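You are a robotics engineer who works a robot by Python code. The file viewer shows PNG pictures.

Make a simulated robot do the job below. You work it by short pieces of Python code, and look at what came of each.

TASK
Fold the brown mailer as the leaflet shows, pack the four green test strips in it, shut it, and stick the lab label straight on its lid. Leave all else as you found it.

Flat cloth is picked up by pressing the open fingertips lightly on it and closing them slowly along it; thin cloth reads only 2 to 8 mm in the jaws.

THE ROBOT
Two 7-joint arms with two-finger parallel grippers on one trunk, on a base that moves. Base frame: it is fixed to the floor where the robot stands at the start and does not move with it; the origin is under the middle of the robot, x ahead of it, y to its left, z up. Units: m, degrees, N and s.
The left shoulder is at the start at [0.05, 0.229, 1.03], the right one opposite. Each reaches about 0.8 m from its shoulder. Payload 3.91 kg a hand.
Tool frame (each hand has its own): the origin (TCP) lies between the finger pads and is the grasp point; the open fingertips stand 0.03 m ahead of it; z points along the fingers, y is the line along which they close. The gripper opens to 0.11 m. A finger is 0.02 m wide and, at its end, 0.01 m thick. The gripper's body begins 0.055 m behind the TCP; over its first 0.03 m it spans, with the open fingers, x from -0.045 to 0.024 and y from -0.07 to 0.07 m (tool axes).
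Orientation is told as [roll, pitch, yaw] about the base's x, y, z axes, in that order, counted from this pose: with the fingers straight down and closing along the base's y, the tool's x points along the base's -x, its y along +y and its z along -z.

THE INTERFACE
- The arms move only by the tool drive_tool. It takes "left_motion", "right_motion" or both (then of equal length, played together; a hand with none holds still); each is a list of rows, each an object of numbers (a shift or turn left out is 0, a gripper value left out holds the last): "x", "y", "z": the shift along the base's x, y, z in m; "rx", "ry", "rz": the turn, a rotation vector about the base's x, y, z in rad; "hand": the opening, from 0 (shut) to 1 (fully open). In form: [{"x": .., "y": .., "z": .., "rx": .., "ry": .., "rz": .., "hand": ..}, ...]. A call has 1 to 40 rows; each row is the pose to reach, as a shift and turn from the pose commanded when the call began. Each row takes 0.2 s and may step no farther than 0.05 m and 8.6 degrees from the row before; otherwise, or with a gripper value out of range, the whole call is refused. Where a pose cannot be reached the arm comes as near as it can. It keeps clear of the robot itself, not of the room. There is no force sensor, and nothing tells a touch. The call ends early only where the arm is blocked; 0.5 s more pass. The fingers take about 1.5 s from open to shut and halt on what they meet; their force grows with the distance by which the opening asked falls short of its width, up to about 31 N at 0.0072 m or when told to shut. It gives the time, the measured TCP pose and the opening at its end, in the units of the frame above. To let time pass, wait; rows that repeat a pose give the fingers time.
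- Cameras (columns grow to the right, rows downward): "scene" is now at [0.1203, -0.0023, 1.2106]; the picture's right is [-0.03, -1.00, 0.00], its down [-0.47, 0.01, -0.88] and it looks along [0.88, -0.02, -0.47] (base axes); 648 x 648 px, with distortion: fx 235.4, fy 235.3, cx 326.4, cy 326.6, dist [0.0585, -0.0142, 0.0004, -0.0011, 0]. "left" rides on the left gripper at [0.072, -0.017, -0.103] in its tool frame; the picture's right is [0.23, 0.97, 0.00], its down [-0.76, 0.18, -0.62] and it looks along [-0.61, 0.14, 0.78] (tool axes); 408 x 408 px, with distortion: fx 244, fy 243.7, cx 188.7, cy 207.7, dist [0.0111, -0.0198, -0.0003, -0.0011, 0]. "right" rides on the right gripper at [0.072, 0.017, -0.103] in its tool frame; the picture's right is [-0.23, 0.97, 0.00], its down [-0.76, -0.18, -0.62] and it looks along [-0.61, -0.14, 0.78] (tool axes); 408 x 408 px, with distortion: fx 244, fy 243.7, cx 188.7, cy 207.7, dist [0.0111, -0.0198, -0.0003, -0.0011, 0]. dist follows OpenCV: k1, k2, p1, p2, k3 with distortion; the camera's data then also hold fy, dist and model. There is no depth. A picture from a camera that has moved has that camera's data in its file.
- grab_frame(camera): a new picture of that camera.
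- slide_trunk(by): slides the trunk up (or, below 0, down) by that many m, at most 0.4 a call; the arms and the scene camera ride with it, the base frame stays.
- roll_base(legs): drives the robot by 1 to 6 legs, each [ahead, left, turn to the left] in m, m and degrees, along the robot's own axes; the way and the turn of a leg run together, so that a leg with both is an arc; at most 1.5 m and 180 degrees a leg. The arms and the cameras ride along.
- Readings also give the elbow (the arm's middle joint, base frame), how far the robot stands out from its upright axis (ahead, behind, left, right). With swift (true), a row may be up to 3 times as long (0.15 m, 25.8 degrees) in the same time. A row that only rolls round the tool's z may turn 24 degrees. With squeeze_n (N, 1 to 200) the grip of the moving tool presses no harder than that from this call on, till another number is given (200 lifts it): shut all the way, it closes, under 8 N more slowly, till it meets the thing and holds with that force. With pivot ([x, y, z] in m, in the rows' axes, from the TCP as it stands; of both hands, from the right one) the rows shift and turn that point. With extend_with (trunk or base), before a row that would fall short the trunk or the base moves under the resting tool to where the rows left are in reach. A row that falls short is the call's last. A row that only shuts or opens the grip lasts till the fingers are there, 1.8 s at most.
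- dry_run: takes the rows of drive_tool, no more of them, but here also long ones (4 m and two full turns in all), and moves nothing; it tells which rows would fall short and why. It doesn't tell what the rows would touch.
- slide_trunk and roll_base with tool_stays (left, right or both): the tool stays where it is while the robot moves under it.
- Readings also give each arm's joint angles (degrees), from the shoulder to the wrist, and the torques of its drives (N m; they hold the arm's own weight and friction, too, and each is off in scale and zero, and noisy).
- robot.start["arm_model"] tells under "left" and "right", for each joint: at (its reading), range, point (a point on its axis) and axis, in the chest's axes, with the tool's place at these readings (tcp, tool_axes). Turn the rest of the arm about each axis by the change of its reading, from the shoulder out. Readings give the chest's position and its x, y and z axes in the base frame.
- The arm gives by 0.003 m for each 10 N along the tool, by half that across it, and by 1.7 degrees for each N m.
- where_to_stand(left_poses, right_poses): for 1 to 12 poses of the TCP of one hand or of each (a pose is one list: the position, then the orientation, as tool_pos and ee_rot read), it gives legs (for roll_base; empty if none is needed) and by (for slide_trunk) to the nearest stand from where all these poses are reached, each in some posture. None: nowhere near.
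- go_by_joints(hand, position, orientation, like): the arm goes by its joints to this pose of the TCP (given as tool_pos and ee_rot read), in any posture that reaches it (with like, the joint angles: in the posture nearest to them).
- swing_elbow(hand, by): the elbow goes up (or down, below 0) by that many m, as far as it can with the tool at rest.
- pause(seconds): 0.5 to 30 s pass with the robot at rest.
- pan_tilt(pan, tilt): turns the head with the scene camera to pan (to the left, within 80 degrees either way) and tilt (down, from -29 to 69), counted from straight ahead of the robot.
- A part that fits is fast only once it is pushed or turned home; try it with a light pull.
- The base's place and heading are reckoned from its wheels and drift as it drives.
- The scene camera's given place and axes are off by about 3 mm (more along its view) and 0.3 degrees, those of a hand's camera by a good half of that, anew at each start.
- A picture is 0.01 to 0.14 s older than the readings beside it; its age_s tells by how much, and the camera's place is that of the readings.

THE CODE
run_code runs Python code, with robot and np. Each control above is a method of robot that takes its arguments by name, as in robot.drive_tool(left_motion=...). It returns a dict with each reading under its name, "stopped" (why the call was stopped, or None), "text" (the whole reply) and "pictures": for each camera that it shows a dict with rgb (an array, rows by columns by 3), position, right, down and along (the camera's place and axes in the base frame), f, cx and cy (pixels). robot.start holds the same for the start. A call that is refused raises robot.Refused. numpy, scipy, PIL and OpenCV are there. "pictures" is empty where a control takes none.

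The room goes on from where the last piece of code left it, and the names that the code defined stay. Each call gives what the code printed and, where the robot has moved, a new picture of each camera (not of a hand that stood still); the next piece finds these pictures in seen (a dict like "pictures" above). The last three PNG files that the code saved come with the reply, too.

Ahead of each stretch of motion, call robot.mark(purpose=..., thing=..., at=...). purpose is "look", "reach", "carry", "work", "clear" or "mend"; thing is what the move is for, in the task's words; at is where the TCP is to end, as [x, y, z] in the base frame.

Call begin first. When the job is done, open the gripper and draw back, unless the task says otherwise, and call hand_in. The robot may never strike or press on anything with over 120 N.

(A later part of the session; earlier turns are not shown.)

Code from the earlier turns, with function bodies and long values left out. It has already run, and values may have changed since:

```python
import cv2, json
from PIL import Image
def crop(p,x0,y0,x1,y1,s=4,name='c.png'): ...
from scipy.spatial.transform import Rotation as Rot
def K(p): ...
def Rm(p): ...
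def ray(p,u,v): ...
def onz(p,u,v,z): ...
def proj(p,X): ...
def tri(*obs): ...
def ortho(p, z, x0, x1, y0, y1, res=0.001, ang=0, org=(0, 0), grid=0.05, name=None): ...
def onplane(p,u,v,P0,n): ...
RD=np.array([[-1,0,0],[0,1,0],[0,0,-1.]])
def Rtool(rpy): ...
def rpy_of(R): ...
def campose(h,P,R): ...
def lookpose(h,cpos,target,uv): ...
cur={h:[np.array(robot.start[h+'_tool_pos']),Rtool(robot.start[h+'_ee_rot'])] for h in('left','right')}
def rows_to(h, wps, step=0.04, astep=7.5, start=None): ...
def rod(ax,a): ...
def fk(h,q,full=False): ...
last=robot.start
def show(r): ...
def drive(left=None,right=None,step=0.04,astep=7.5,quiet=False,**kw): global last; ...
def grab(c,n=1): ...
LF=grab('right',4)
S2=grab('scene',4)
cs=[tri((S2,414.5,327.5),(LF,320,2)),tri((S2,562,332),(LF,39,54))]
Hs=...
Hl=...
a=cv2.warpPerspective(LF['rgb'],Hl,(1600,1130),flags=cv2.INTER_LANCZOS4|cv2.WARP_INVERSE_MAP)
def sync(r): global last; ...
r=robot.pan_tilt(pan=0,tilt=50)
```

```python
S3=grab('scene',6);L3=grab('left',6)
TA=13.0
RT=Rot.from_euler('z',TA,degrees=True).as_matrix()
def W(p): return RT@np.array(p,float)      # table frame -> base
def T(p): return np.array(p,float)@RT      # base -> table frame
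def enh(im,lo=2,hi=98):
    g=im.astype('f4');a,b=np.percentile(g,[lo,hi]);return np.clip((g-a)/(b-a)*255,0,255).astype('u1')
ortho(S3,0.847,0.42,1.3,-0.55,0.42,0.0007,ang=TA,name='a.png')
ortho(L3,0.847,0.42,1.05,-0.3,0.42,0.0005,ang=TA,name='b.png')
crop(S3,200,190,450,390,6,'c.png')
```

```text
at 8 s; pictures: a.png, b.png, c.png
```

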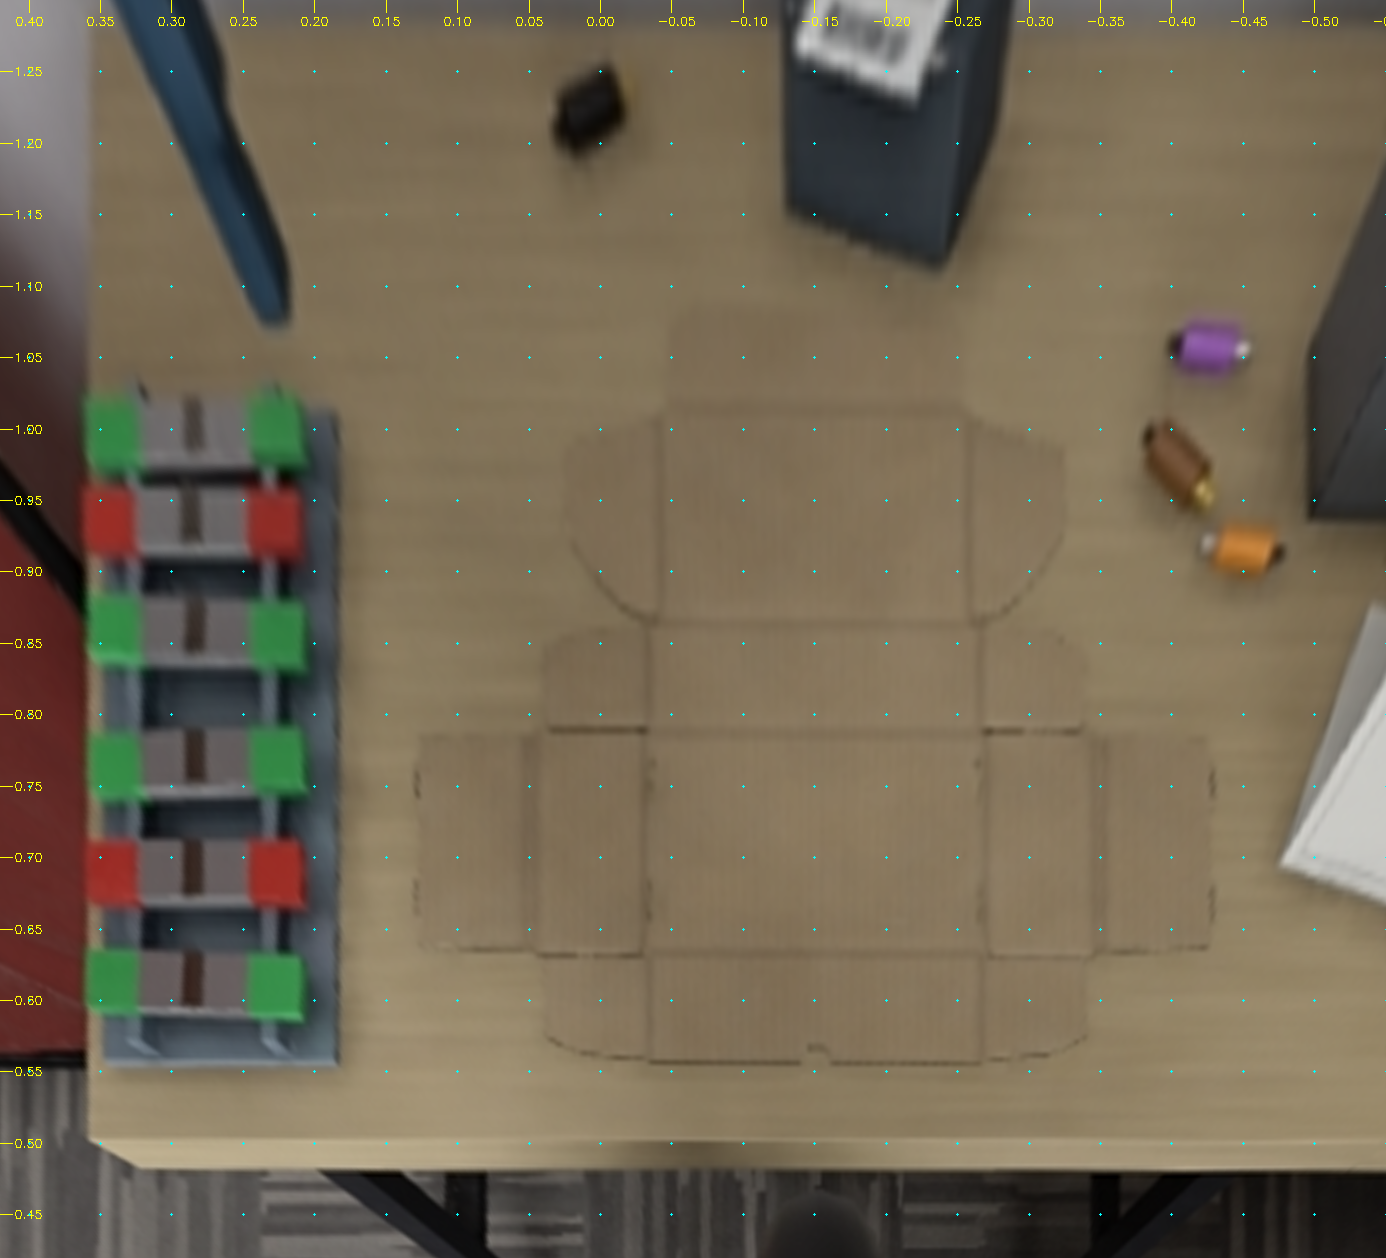

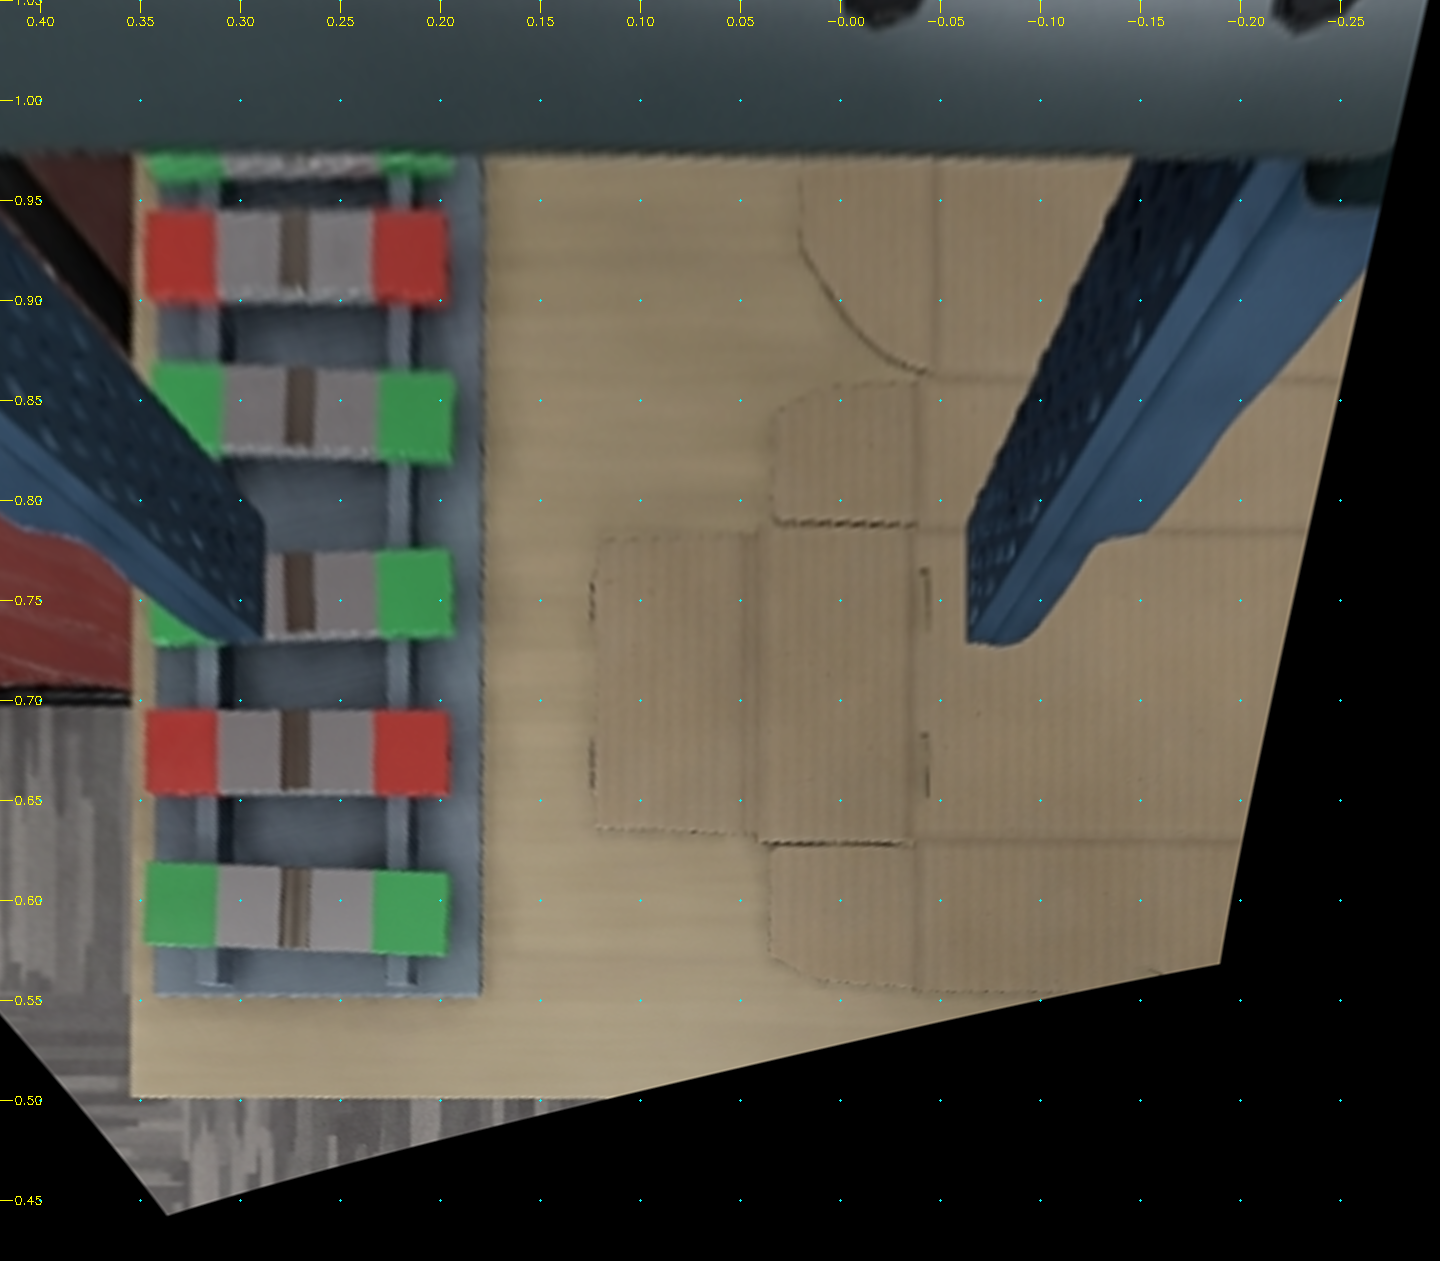

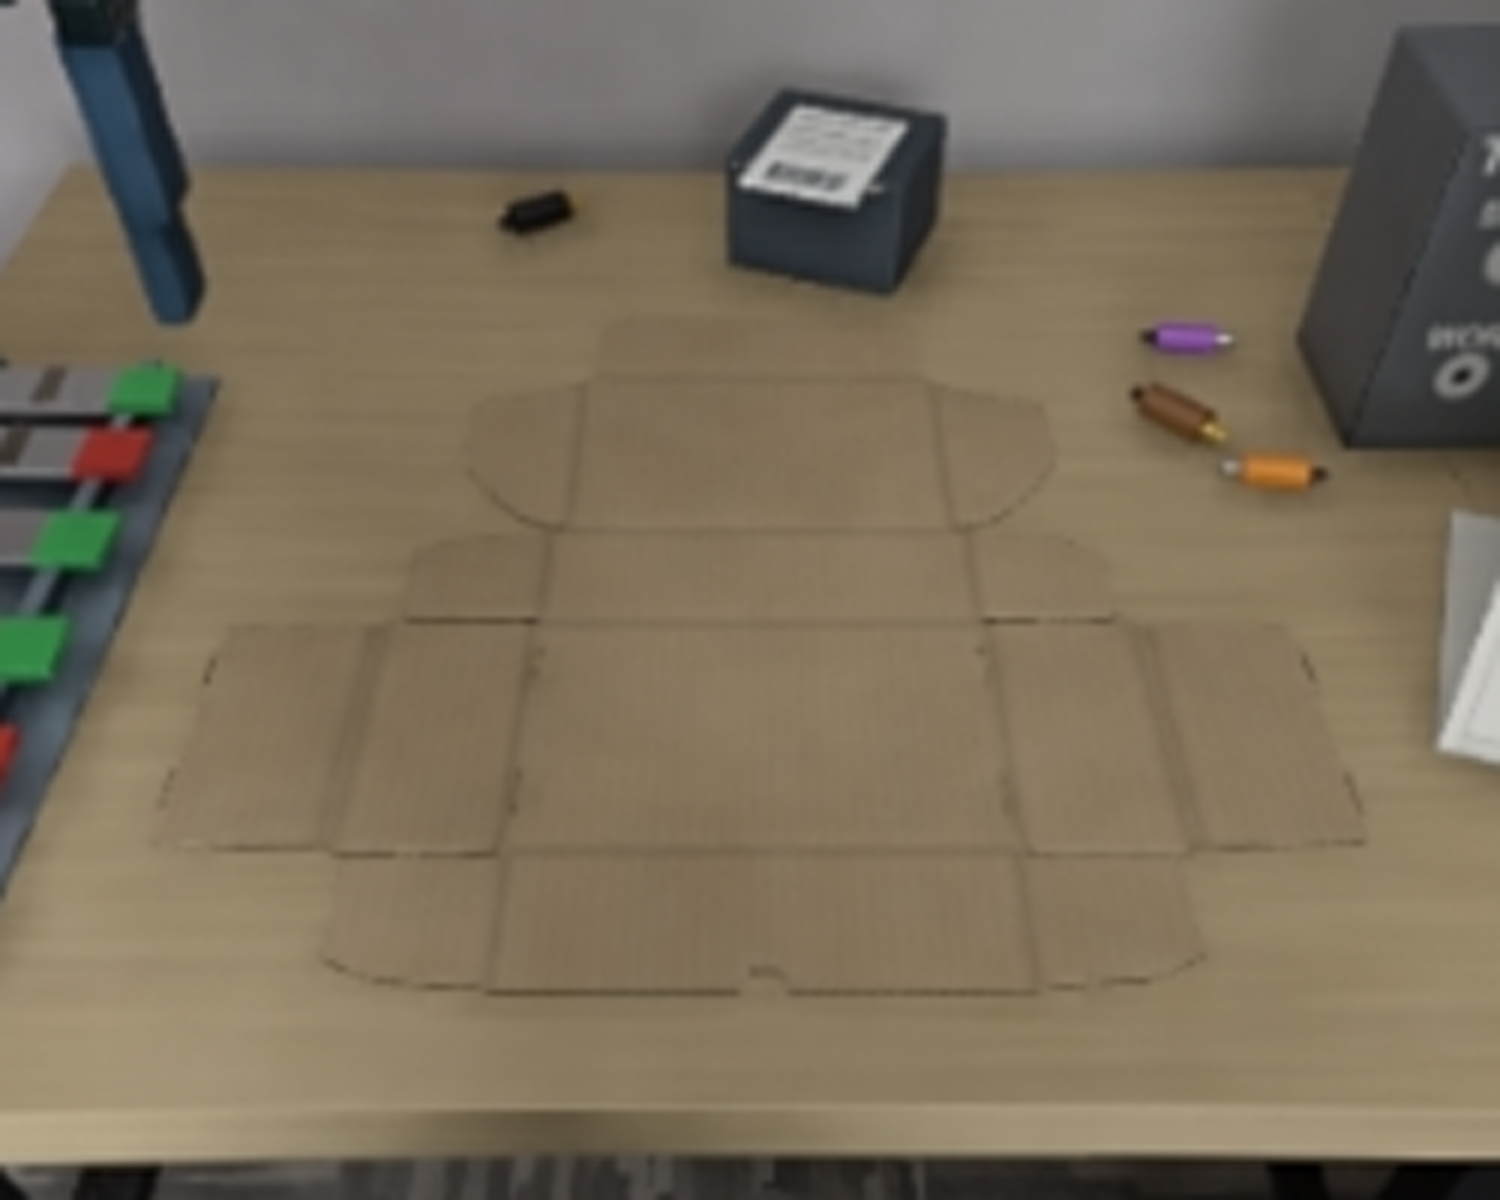

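```python
def Rx(a):return Rot.from_euler('x',a,degrees=True).as_matrix()
def Ry(a):return Rot.from_euler('y',a,degrees=True).as_matrix()
def Rz(a):return Rot.from_euler('z',a,degrees=True).as_matrix()
def Rh(yaw=0,lean=0,spin=0):
    # table frame: fingers lean towards heading 'yaw'; spin = extra yaw of the hand about its own axis (ccw seen from wrist)
    return Rz(yaw)@Ry(-lean)@Rz(spin)@RD
def tip(p,R,g=None,n=None,off=(0,0,0.03)):
    # waypoint from a point of the tool (default: between the fingertips), table frame
    w=(W(np.array(p,float)-R@np.array(off)),RT@R,g)
    return w+(n,) if n else w
def tipnow(h,r=None,off=(0,0,0.03)):
    r=r or last;return T(np.array(r[h+'_tool_pos'])+Rtool(r[h+'_ee_rot'])@np.array(off))
def dry(left=None,right=None,step=0.3,astep=40):
    a={}
    for h,w in(('left',left),('right',right)):
        if w:a[h]=rows_to(h,w,step,astep)[0]
    n=max(len(v) for v in a.values())
    for h in a:a[h]+=[dict(a[h][-1]) for _ in range(n-len(a[h]))]
    print(n,robot.dry_run(**{h+'_motion':v for h,v in a.items()})['text'])
def mark(p,thing,w): robot.mark(purpose=p,thing=thing,at=[float(x) for x in w[0]])
print(tipnow('left'),tipnow('right'),T(last['chest position']))
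RH=Rh(0,10)
dry(right=[tip((0.72,-0.19,0.93),RH),tip((0.72,-0.19,0.845),RH),tip((0.555,-0.19,0.845),RH)])
RF=Rh(-35,45)
dry(left=[tip((0.43,-0.05,0.95),RF),tip((0.44,-0.07,0.82),RF),tip((0.485,-0.075,0.82),RF),tip((0.485,-0.075,0.87),RF),tip((0.57,-0.075,0.90),RF)])
```

```text
[0.6035 0.0735 1.1314] [ 0.6917 -0.6199  1.2794] [ 0.1195 -0.1486  1.2012]
4 every row is in reach
6 left hand would fall short: row 2, 3 (row 2: joint 4 at its end (1 is at the shoulder); short by 0.103 m and 20.0 degrees; another posture of the arm reaches the last pose; with extend_with the robot looks for a place from which the rows are in reach)
at 8 s; pictures: scene
```

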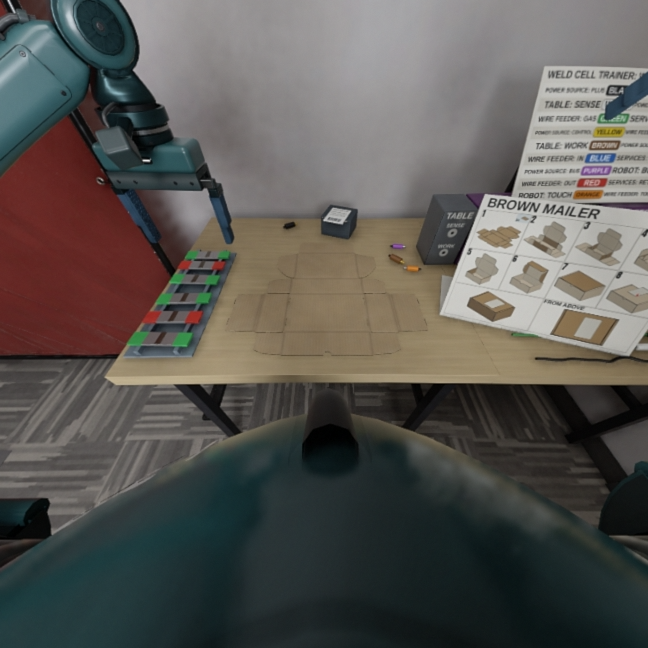

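```python
w=tip((0.72,-0.19,0.88),RH)
mark('reach','brown mailer',w)
r=drive(right=[tip((0.70,-0.33,1.12),Rh(0,22)),tip((0.72,-0.20,0.96),RH),w],step=0.045)
print(r['right_joint torques'],tipnow('right'))
R4=grab('right',4);S4=grab('scene',4)
ortho(R4,0.848,0.5,0.95,-0.45,0.05,0.0004,ang=TA,name='a.png')
```

```text
t 11.7 stopped None
left [0.5714, 0.2074, 1.1615] [-0.1, 0.1, 12.8] 0.1098 q [93.6, 41.1, -66.8, 90.4, 93.2, -115.6, 50.6]
right [0.7385, -0.0232, 0.9081] [0.1, -9.9, 12.8] 0.11 q [83.6, 7.5, -99.7, 57.0, -97.6, 71.5, -127.9]
[16.27, -0.3, 4.89, 0.43, -0.06, -0.38, -0.19] [ 0.7195 -0.1887  0.8785]
at 12 s; pictures: scene, right, a.png
```

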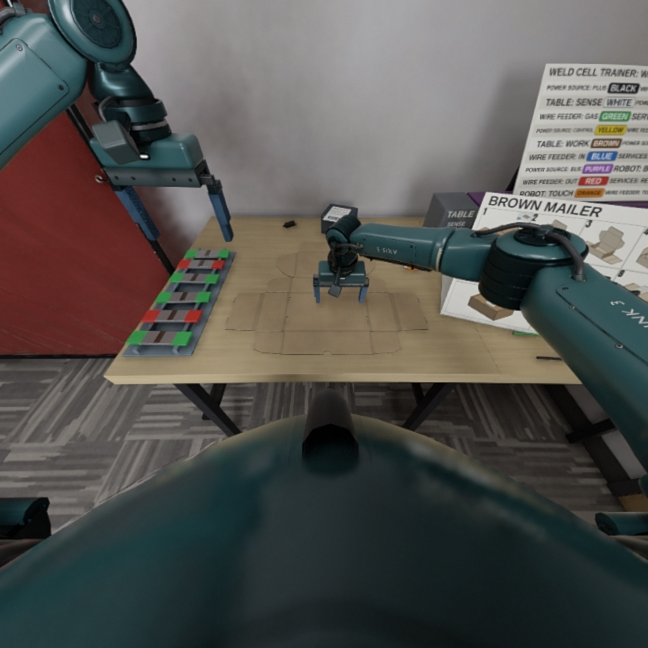

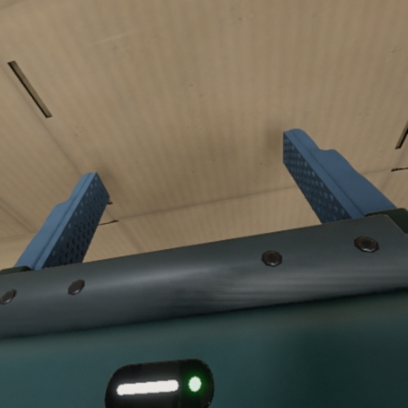

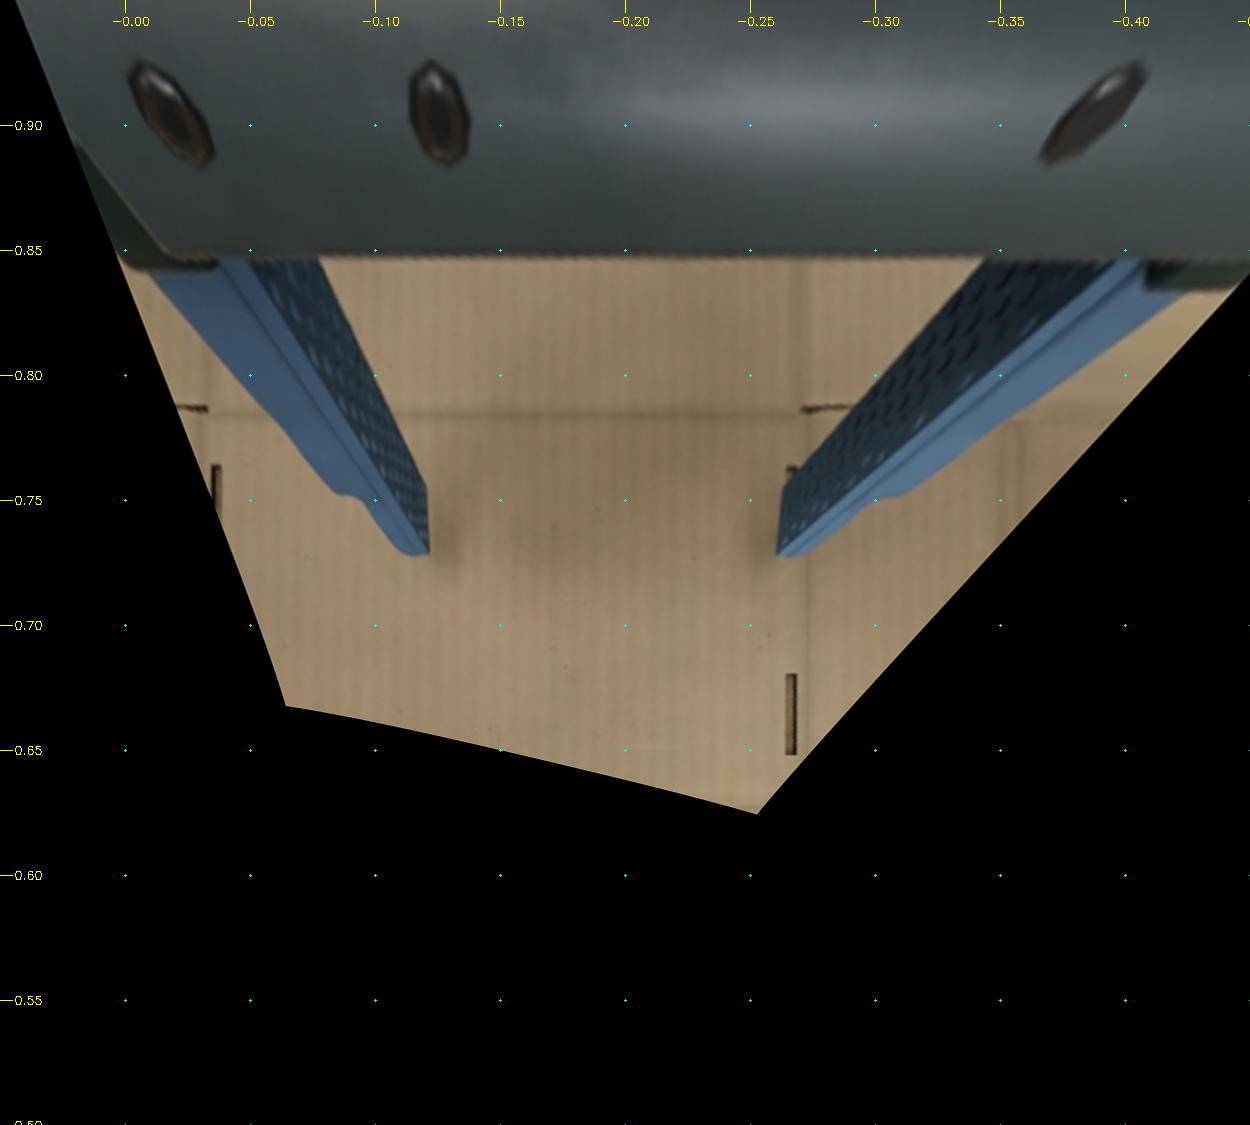

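```python
def jac(h,r,off=(0,0,0.03)):
    P,R,pts,axs=fk(h,r[h+'_joint angles'],True);P=P+R@np.array(off)
    C=np.array(r['chest axes']).T
    J=np.vstack([C@np.cross(axs,P-pts).T,C@axs.T]);return J
def force(h,r,r0):
    J=jac(h,r);dt=np.array(r[h+'_joint torques'])-np.array(r0[h+'_joint torques'])
    F=np.linalg.lstsq(J[:3].T,dt,rcond=None)[0];return T(F).round(1)  # force exerted by the hand
def resync(h): cur[h]=[np.array(last[h+'_tool_pos']),Rtool(last[h+'_ee_rot'])]
resync('right');resync('left')
r0=last
r1=drive(right=[tip((0.72,-0.19,0.857),RH)],step=0.012);print(tipnow('right'),force('right',r1,r0),r1['right_joint torques'])
r2=drive(right=[tip((0.72,-0.19,0.851),RH,None,2)]);print(tipnow('right'),force('right',r2,r1),r2['right_joint torques'],r2['chest position'])
```

```text
t 12.4 stopped None
left [0.5715, 0.2074, 1.1614] [-0.1, 0.1, 12.9] 0.1098 q [93.6, 41.1, -66.8, 90.4, 93.2, -115.6, 50.6]
right [0.7407, -0.0236, 0.8875] [0.1, -10.0, 12.8] 0.11 q [81.6, 7.0, -100.4, 55.2, -98.4, 69.5, -128.6]
[ 0.7216 -0.1896  0.858 ] [ 1.7  1.7 -2.9] [15.25, -1.29, 4.63, 0.05, -0.07, -0.43, -0.27]
t 13.1 stopped None
left [0.5707, 0.2082, 1.1612] [-0.1, 0.1, 12.8] 0.1098 q [93.6, 41.1, -66.8, 90.4, 93.2, -115.5, 50.6]
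right [0.7401, -0.025, 0.8843] [0.0, -10.0, 12.7] 0.11 q [81.2, 6.8, -100.5, 54.7, -98.6, 69.1, -128.8]
[ 0.7207 -0.1909  0.8548] [-0.   0.  -3.3] [13.41, -1.14, 3.86, 0.17, 0.08, -0.44, -0.26] [0.1509, -0.1168, 1.1987]
at 13 s; pictures: scene, right
```

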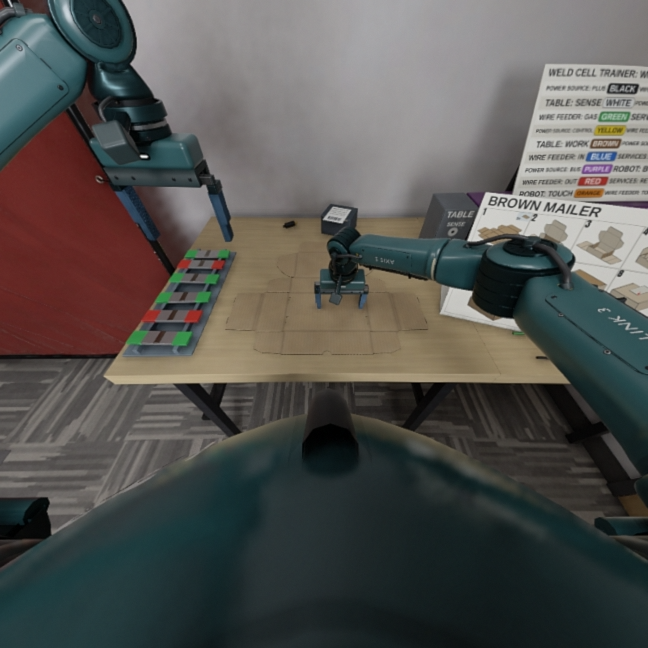

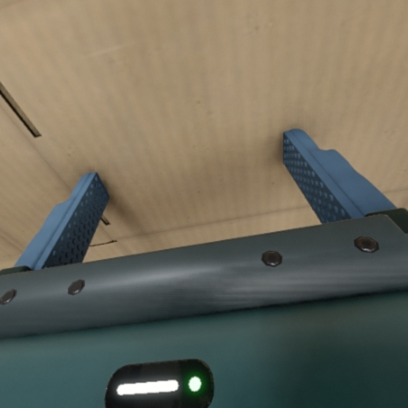

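```python
rfree=r1
w=tip((0.62,-0.19,0.848),RH)
mark('work','brown mailer',w)
r=drive(right=[tip((0.72,-0.19,0.848),RH),w],step=0.017);print(tipnow('right'),force('right',r,rfree),r['right_joint torques'])
S5=grab('scene',4)
ortho(S5,0.852,0.40,1.1,-0.5,0.25,0.0006,ang=TA,name='a.png')
RF=Rh(-35,45)
dry(left=[tip((0.52,0.02,0.95),Rh(-18,18)),tip((0.44,-0.05,0.87),Rh(-35,38)),tip((0.435,-0.085,0.817),RF),tip((0.476,-0.085,0.817),RF),tip((0.476,-0.085,0.867),RF),tip((0.486,-0.085,0.892),RF),tip((0.545,-0.085,0.902),RF)])
```

```text
t 14.9 stopped None
left [0.5711, 0.2084, 1.1608] [-0.1, 0.1, 12.9] 0.1098 q [93.6, 41.1, -66.8, 90.4, 93.2, -115.6, 50.6]
right [0.6457, -0.0468, 0.8845] [-0.1, -10.5, 13.2] 0.11 q [83.3, 18.1, -104.1, 87.1, -106.2, 70.3, -106.6]
[ 0.6241 -0.1909  0.855 ] [-4.9 -1.  -6. ] [9.59, -0.33, 3.66, 1.59, 0.84, -0.1, -0.32]
7 every row is in reach
at 15 s; pictures: scene, right, a.png
```

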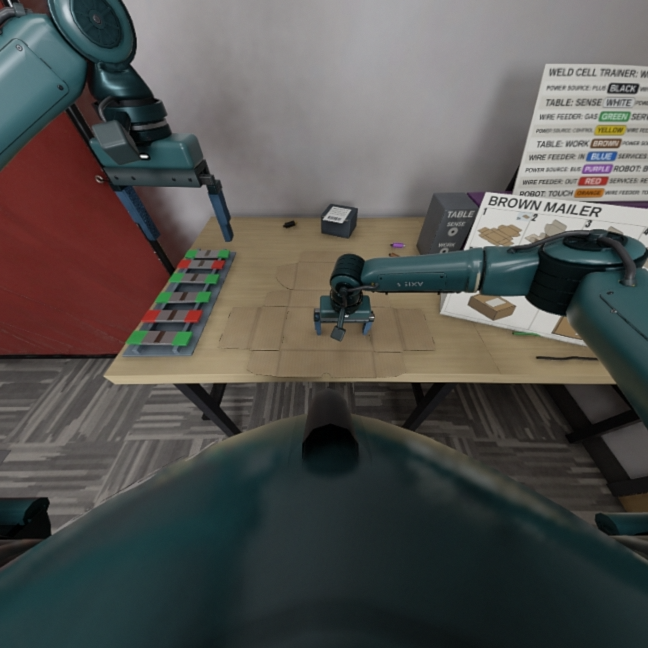

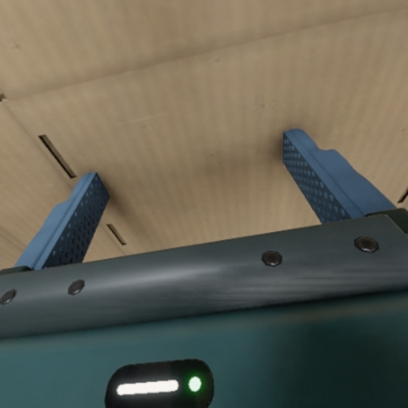

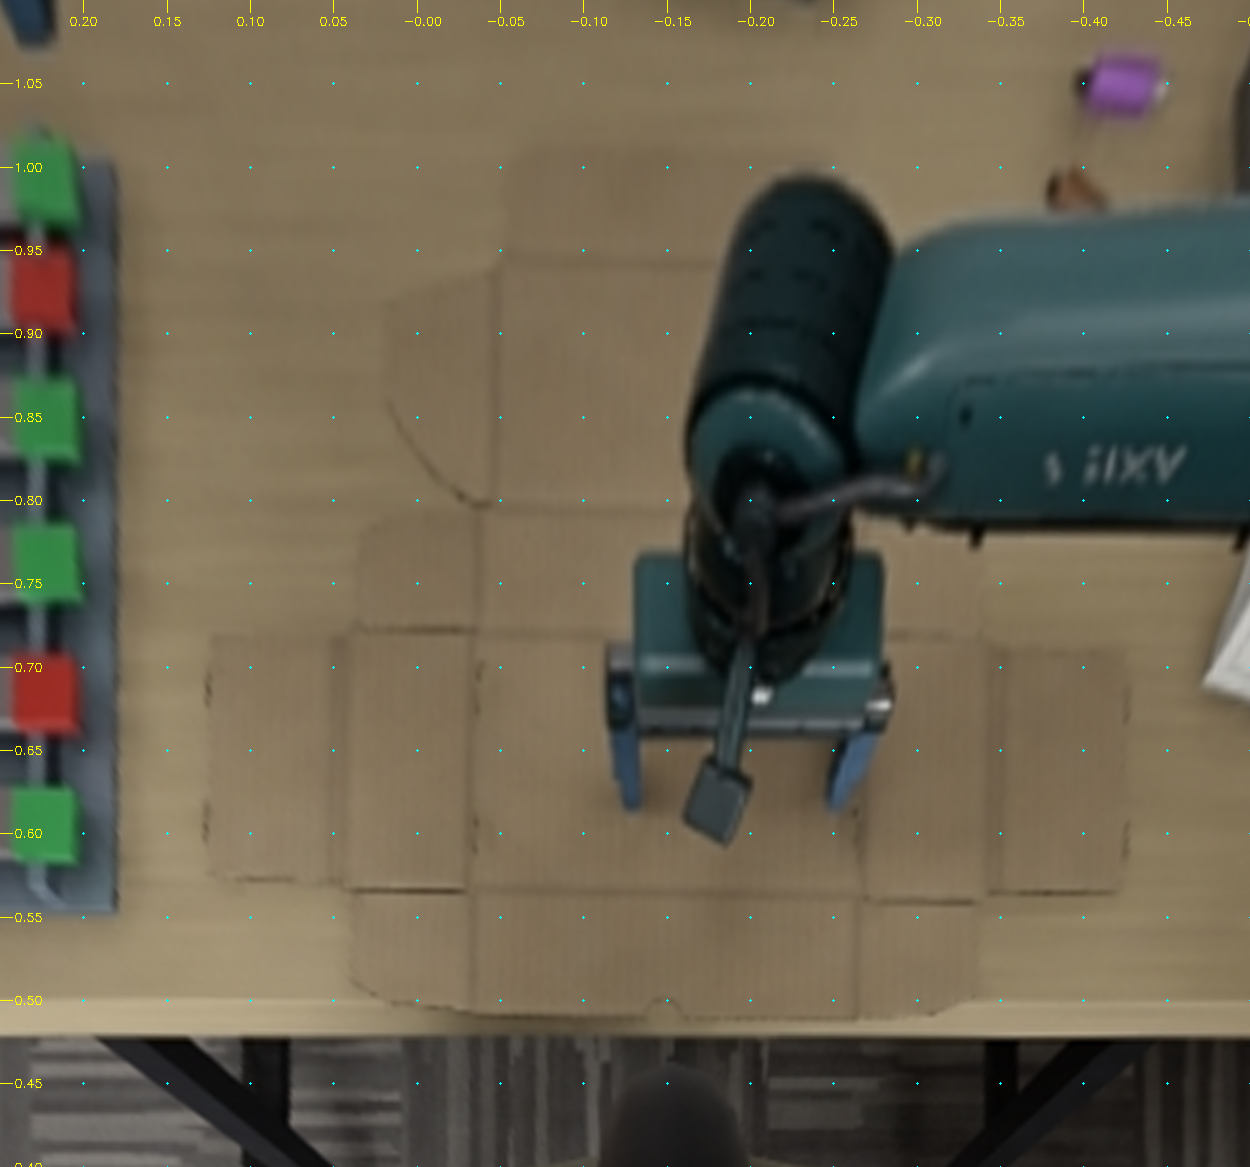

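```python
w=tip((0.637,-0.19,0.845),RH)
mark('work','brown mailer',w)
r=drive(right=[tip((0.628,-0.19,0.865),RH),tip((0.68,-0.19,0.865),RH,None,2),tip((0.68,-0.19,0.845),RH,None,2),tip((0.637,-0.19,0.845),RH,None,5)],
        left=[tip((0.52,0.02,0.97),Rh(-18,18),0,5),tip((0.44,-0.05,0.89),Rh(-35,38),0,4),tip((0.43,-0.075,0.86),RF,0,2)])
print(tipnow('right'),force('right',r,rfree),r['right_joint torques'],tipnow('left'))
S5=grab('scene',4);R5=grab('right',3)
ortho(S5,0.852,0.40,1.1,-0.5,0.25,0.0006,ang=TA,name='a.png')
ortho(R5,0.852,0.48,0.8,-0.35,0.0,0.0004,ang=TA,name='b.png',grid=0.02)
```

```text
t 17.1 stopped None
left [0.4503, 0.087, 0.9463] [-0.7, -30.5, -14.9] 0.0002 q [65.0, 57.2, -89.2, 143.6, 39.3, -73.2, 62.9]
right [0.6805, -0.0391, 0.8842] [0.0, -10.9, 13.3] 0.1099 q [82.2, 14.7, -103.1, 76.4, -104.3, 68.9, -113.9]
[ 0.6599 -0.1911  0.8547] [ -7.7  -0.7 -12.6] [5.56, -1.12, 1.1, 2.43, 1.69, 0.27, -0.26] [ 0.4716 -0.024   0.9205]
at 17 s; pictures: scene, right, left, a.png, b.png
```

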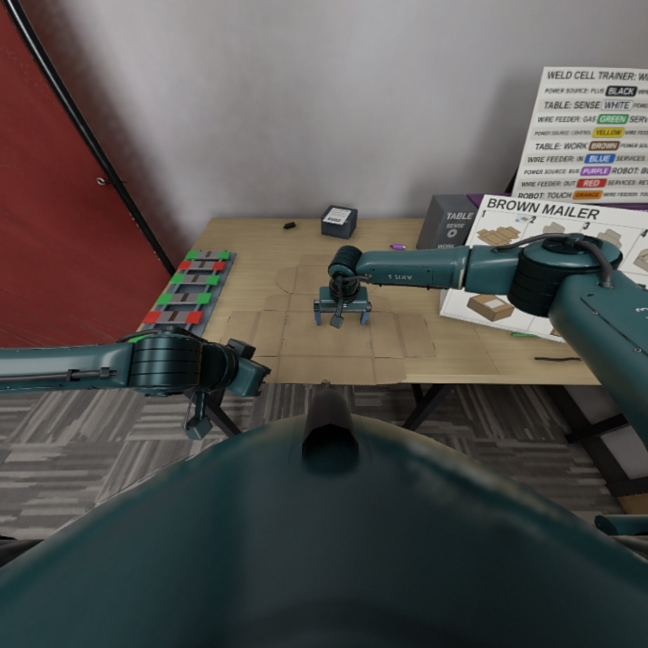

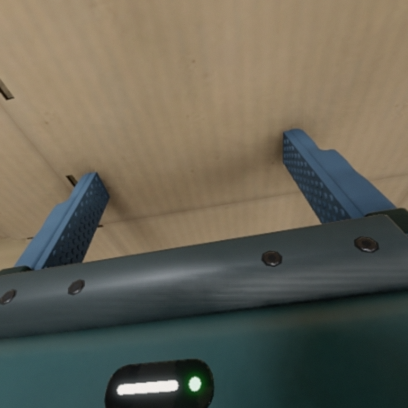

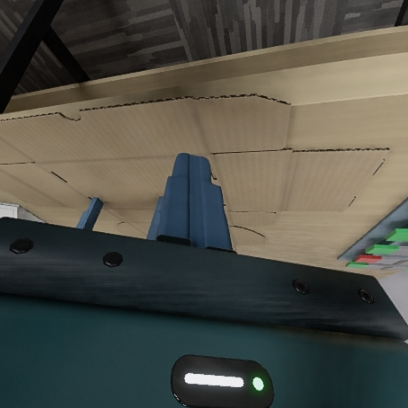

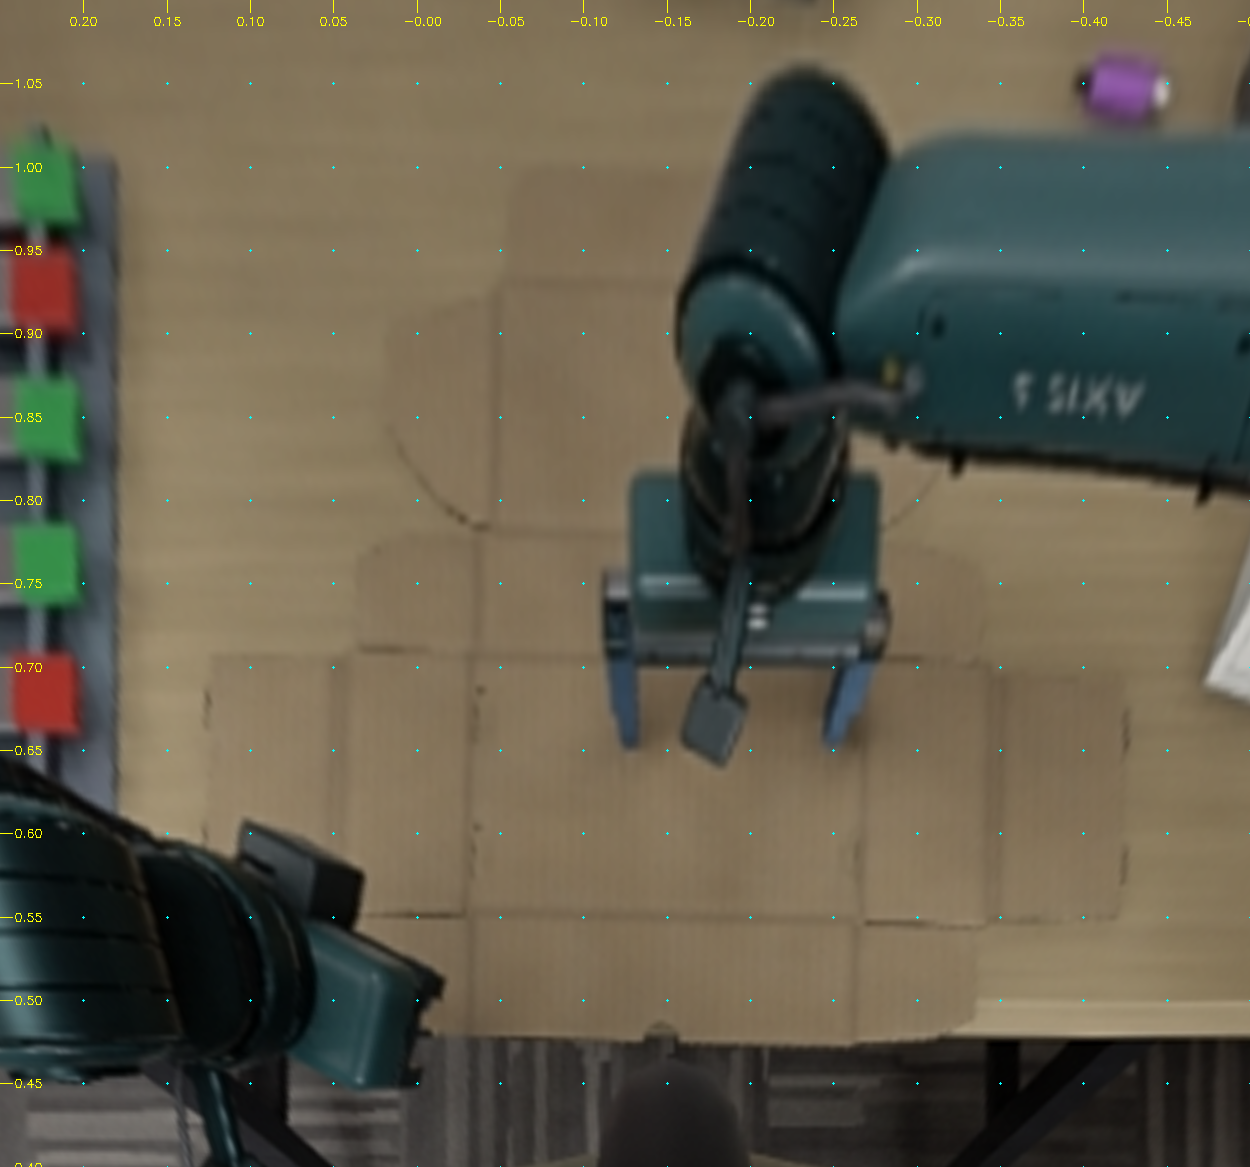

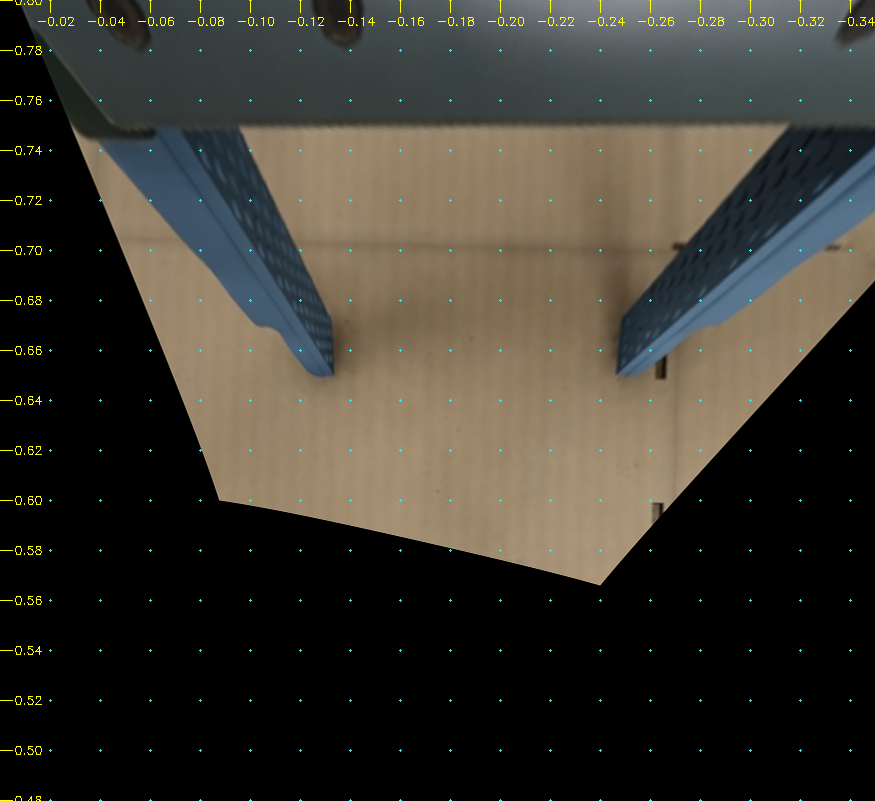

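```python
print(last['text'])
L5=grab('left',3)
ortho(L5,0.852,0.42,0.8,-0.3,0.2,0.0004,ang=TA,name='b.png',grid=0.02)
```

```text
time: 17.1
left_tool_pos: [0.4503, 0.087, 0.9463]
left_ee_rot: [-0.7, -30.5, -14.9]
left_opening: 0.0002
left_joint angles: [65.0, 57.2, -89.2, 143.6, 39.3, -73.2, 62.9]
left_joint torques: [8.69, 2.71, 4.32, 1.95, -0.43, 0.31, -0.01]
left_elbow: [0.2592, 0.3981, 1.1244]
left hand out of reach, approached as far as the arm can: row 8 (row 8: joint 4 at its end (1 is at the shoulder); short by 0.019 m and 4.0 degrees)
right_tool_pos: [0.6805, -0.0391, 0.8842]
right_ee_rot: [0.0, -10.9, 13.3]
right_opening: 0.1099
right_joint angles: [82.2, 14.7, -103.1, 76.4, -104.3, 68.9, -113.9]
right_joint torques: [5.56, -1.12, 1.1, 2.43, 1.69, 0.27, -0.26]
right_elbow: [0.5571, -0.3199, 1.1539]
left joints allow a turn about the tool's z of: [270.0, -180.0]
right joints allow a turn about the tool's z of: [310.0, -60.0]
trunk travel left (down, up): [-0.417, 0.086]
robot x, y, heading: [0.1477, -0.1149, 12.6]
stands out: [0.568, 0.295, 0.537, 0.356]
chest position: [0.1511, -0.1177, 1.2015]
chest axes: [[0.975, 0.2222, 0.0007], [-0.2222, 0.975, -0.0001], [-0.0007, 0.0, 1.0]]
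head pan, tilt: [-0.1, 49.9]
at 17 s; pictures: b.png
```

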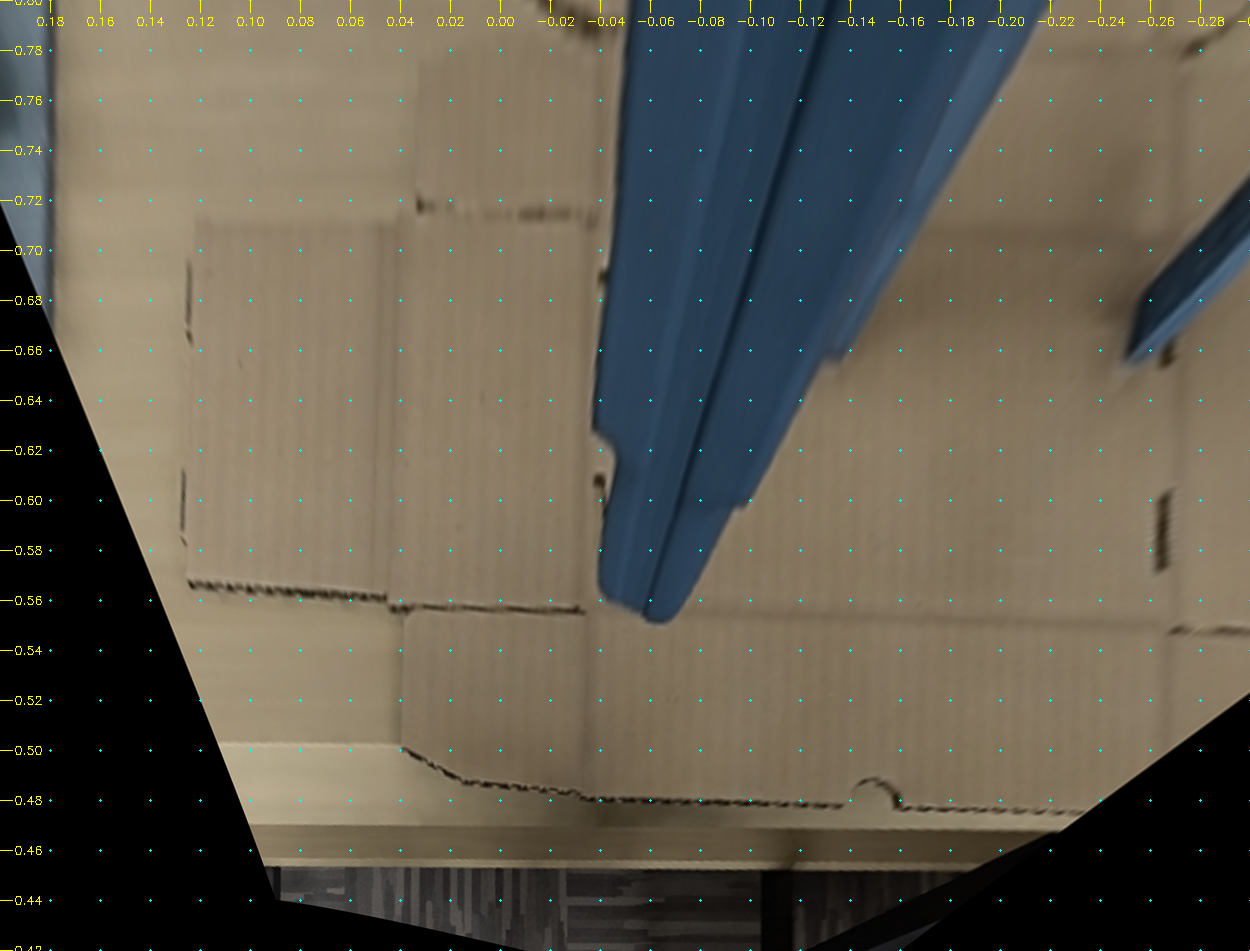

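```python
def build(left,right,step,astep):
    a={};e={}
    for h,w in(('left',left),('right',right)):
        if w: a[h],e[h]=rows_to(h,w,step,astep)
    n=max(len(v) for v in a.values())
    for h in a: a[h]+= [dict(a[h][-1]) for _ in range(n-len(a[h]))]
    return a,e,n
def dry(left=None,right=None,step=0.045,astep=8):
    a,e,n=build(left,right,step,astep)
    if n>40: a,e,n=build(left and [w[:3] for w in left],right and [w[:3] for w in right],0.3,40)
    print(n,robot.dry_run(**{h+'_motion':v for h,v in a.items()})['text'])
def show(r):
    print('t',r['time'],'stopped',r['stopped'])
    for h in('left','right'):
        print(' ',h,'tip',tipnow(h,r),'cmd',T(cur[h][0]+cur[h][1]@[0,0,0.03]),'open',r[h+'_opening'],'q',r[h+'_joint angles'],'tau',r[h+'_joint torques'])
def drive(left=None,right=None,step=0.04,astep=7.5,quiet=False,**kw):
    global last
    a,e,n=build(left,right,step,astep);m={h+'_motion':v for h,v in a.items()}
    t=robot.dry_run(**m)['text']
    if 'every row is in reach' not in t and 'extend_with' not in kw: raise RuntimeError('dry run: '+t)
    r=robot.drive_tool(**m,**kw);last=r
    for h in a: cur[h]=e[h]
    if r['stopped'] or 'out of reach' in r['text'] or 'blocked' in r['text']:
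        print(r['text']);raise RuntimeError('short')
    if not quiet: show(r)
    return r
w=tip((0.6542,-0.19,0.845),RH);cur['right']=[w[0],w[1]];resync('left')
w=tip((0.43,-0.085,0.817),RF)
mark('reach','front wall of the mailer',w)
r=drive(right=[tip((0.625,-0.19,0.845),RH,None,4)],left=[tip((0.437,-0.05,0.88),Rh(-30,30),0,2),tip((0.43,-0.075,0.84),Rh(-35,38),0,2),w])
S5=grab('scene',4);L5=grab('left',3)
ortho(S5,0.853,0.40,1.1,-0.5,0.25,0.0006,ang=TA,name='a.png')
```

```text
t 18.6 stopped None
  left tip [ 0.4322 -0.0869  0.8152] cmd [ 0.43  -0.085  0.817] open 0.0002 q [42.3, 47.5, -102.8, 133.7, -10.1, -63.2, 73.7] tau [7.09, 3.01, 3.08, 4.45, -0.61, 0.31, 0.03]
  right tip [ 0.6309 -0.1913  0.8534] cmd [ 0.625 -0.19   0.845] open 0.1099 q [82.7, 17.3, -104.1, 85.0, -106.5, 69.7, -107.6] tau [6.49, -1.45, 1.66, 2.06, 1.46, 0.0, -0.26]
at 19 s; pictures: scene, right, left, a.png
```

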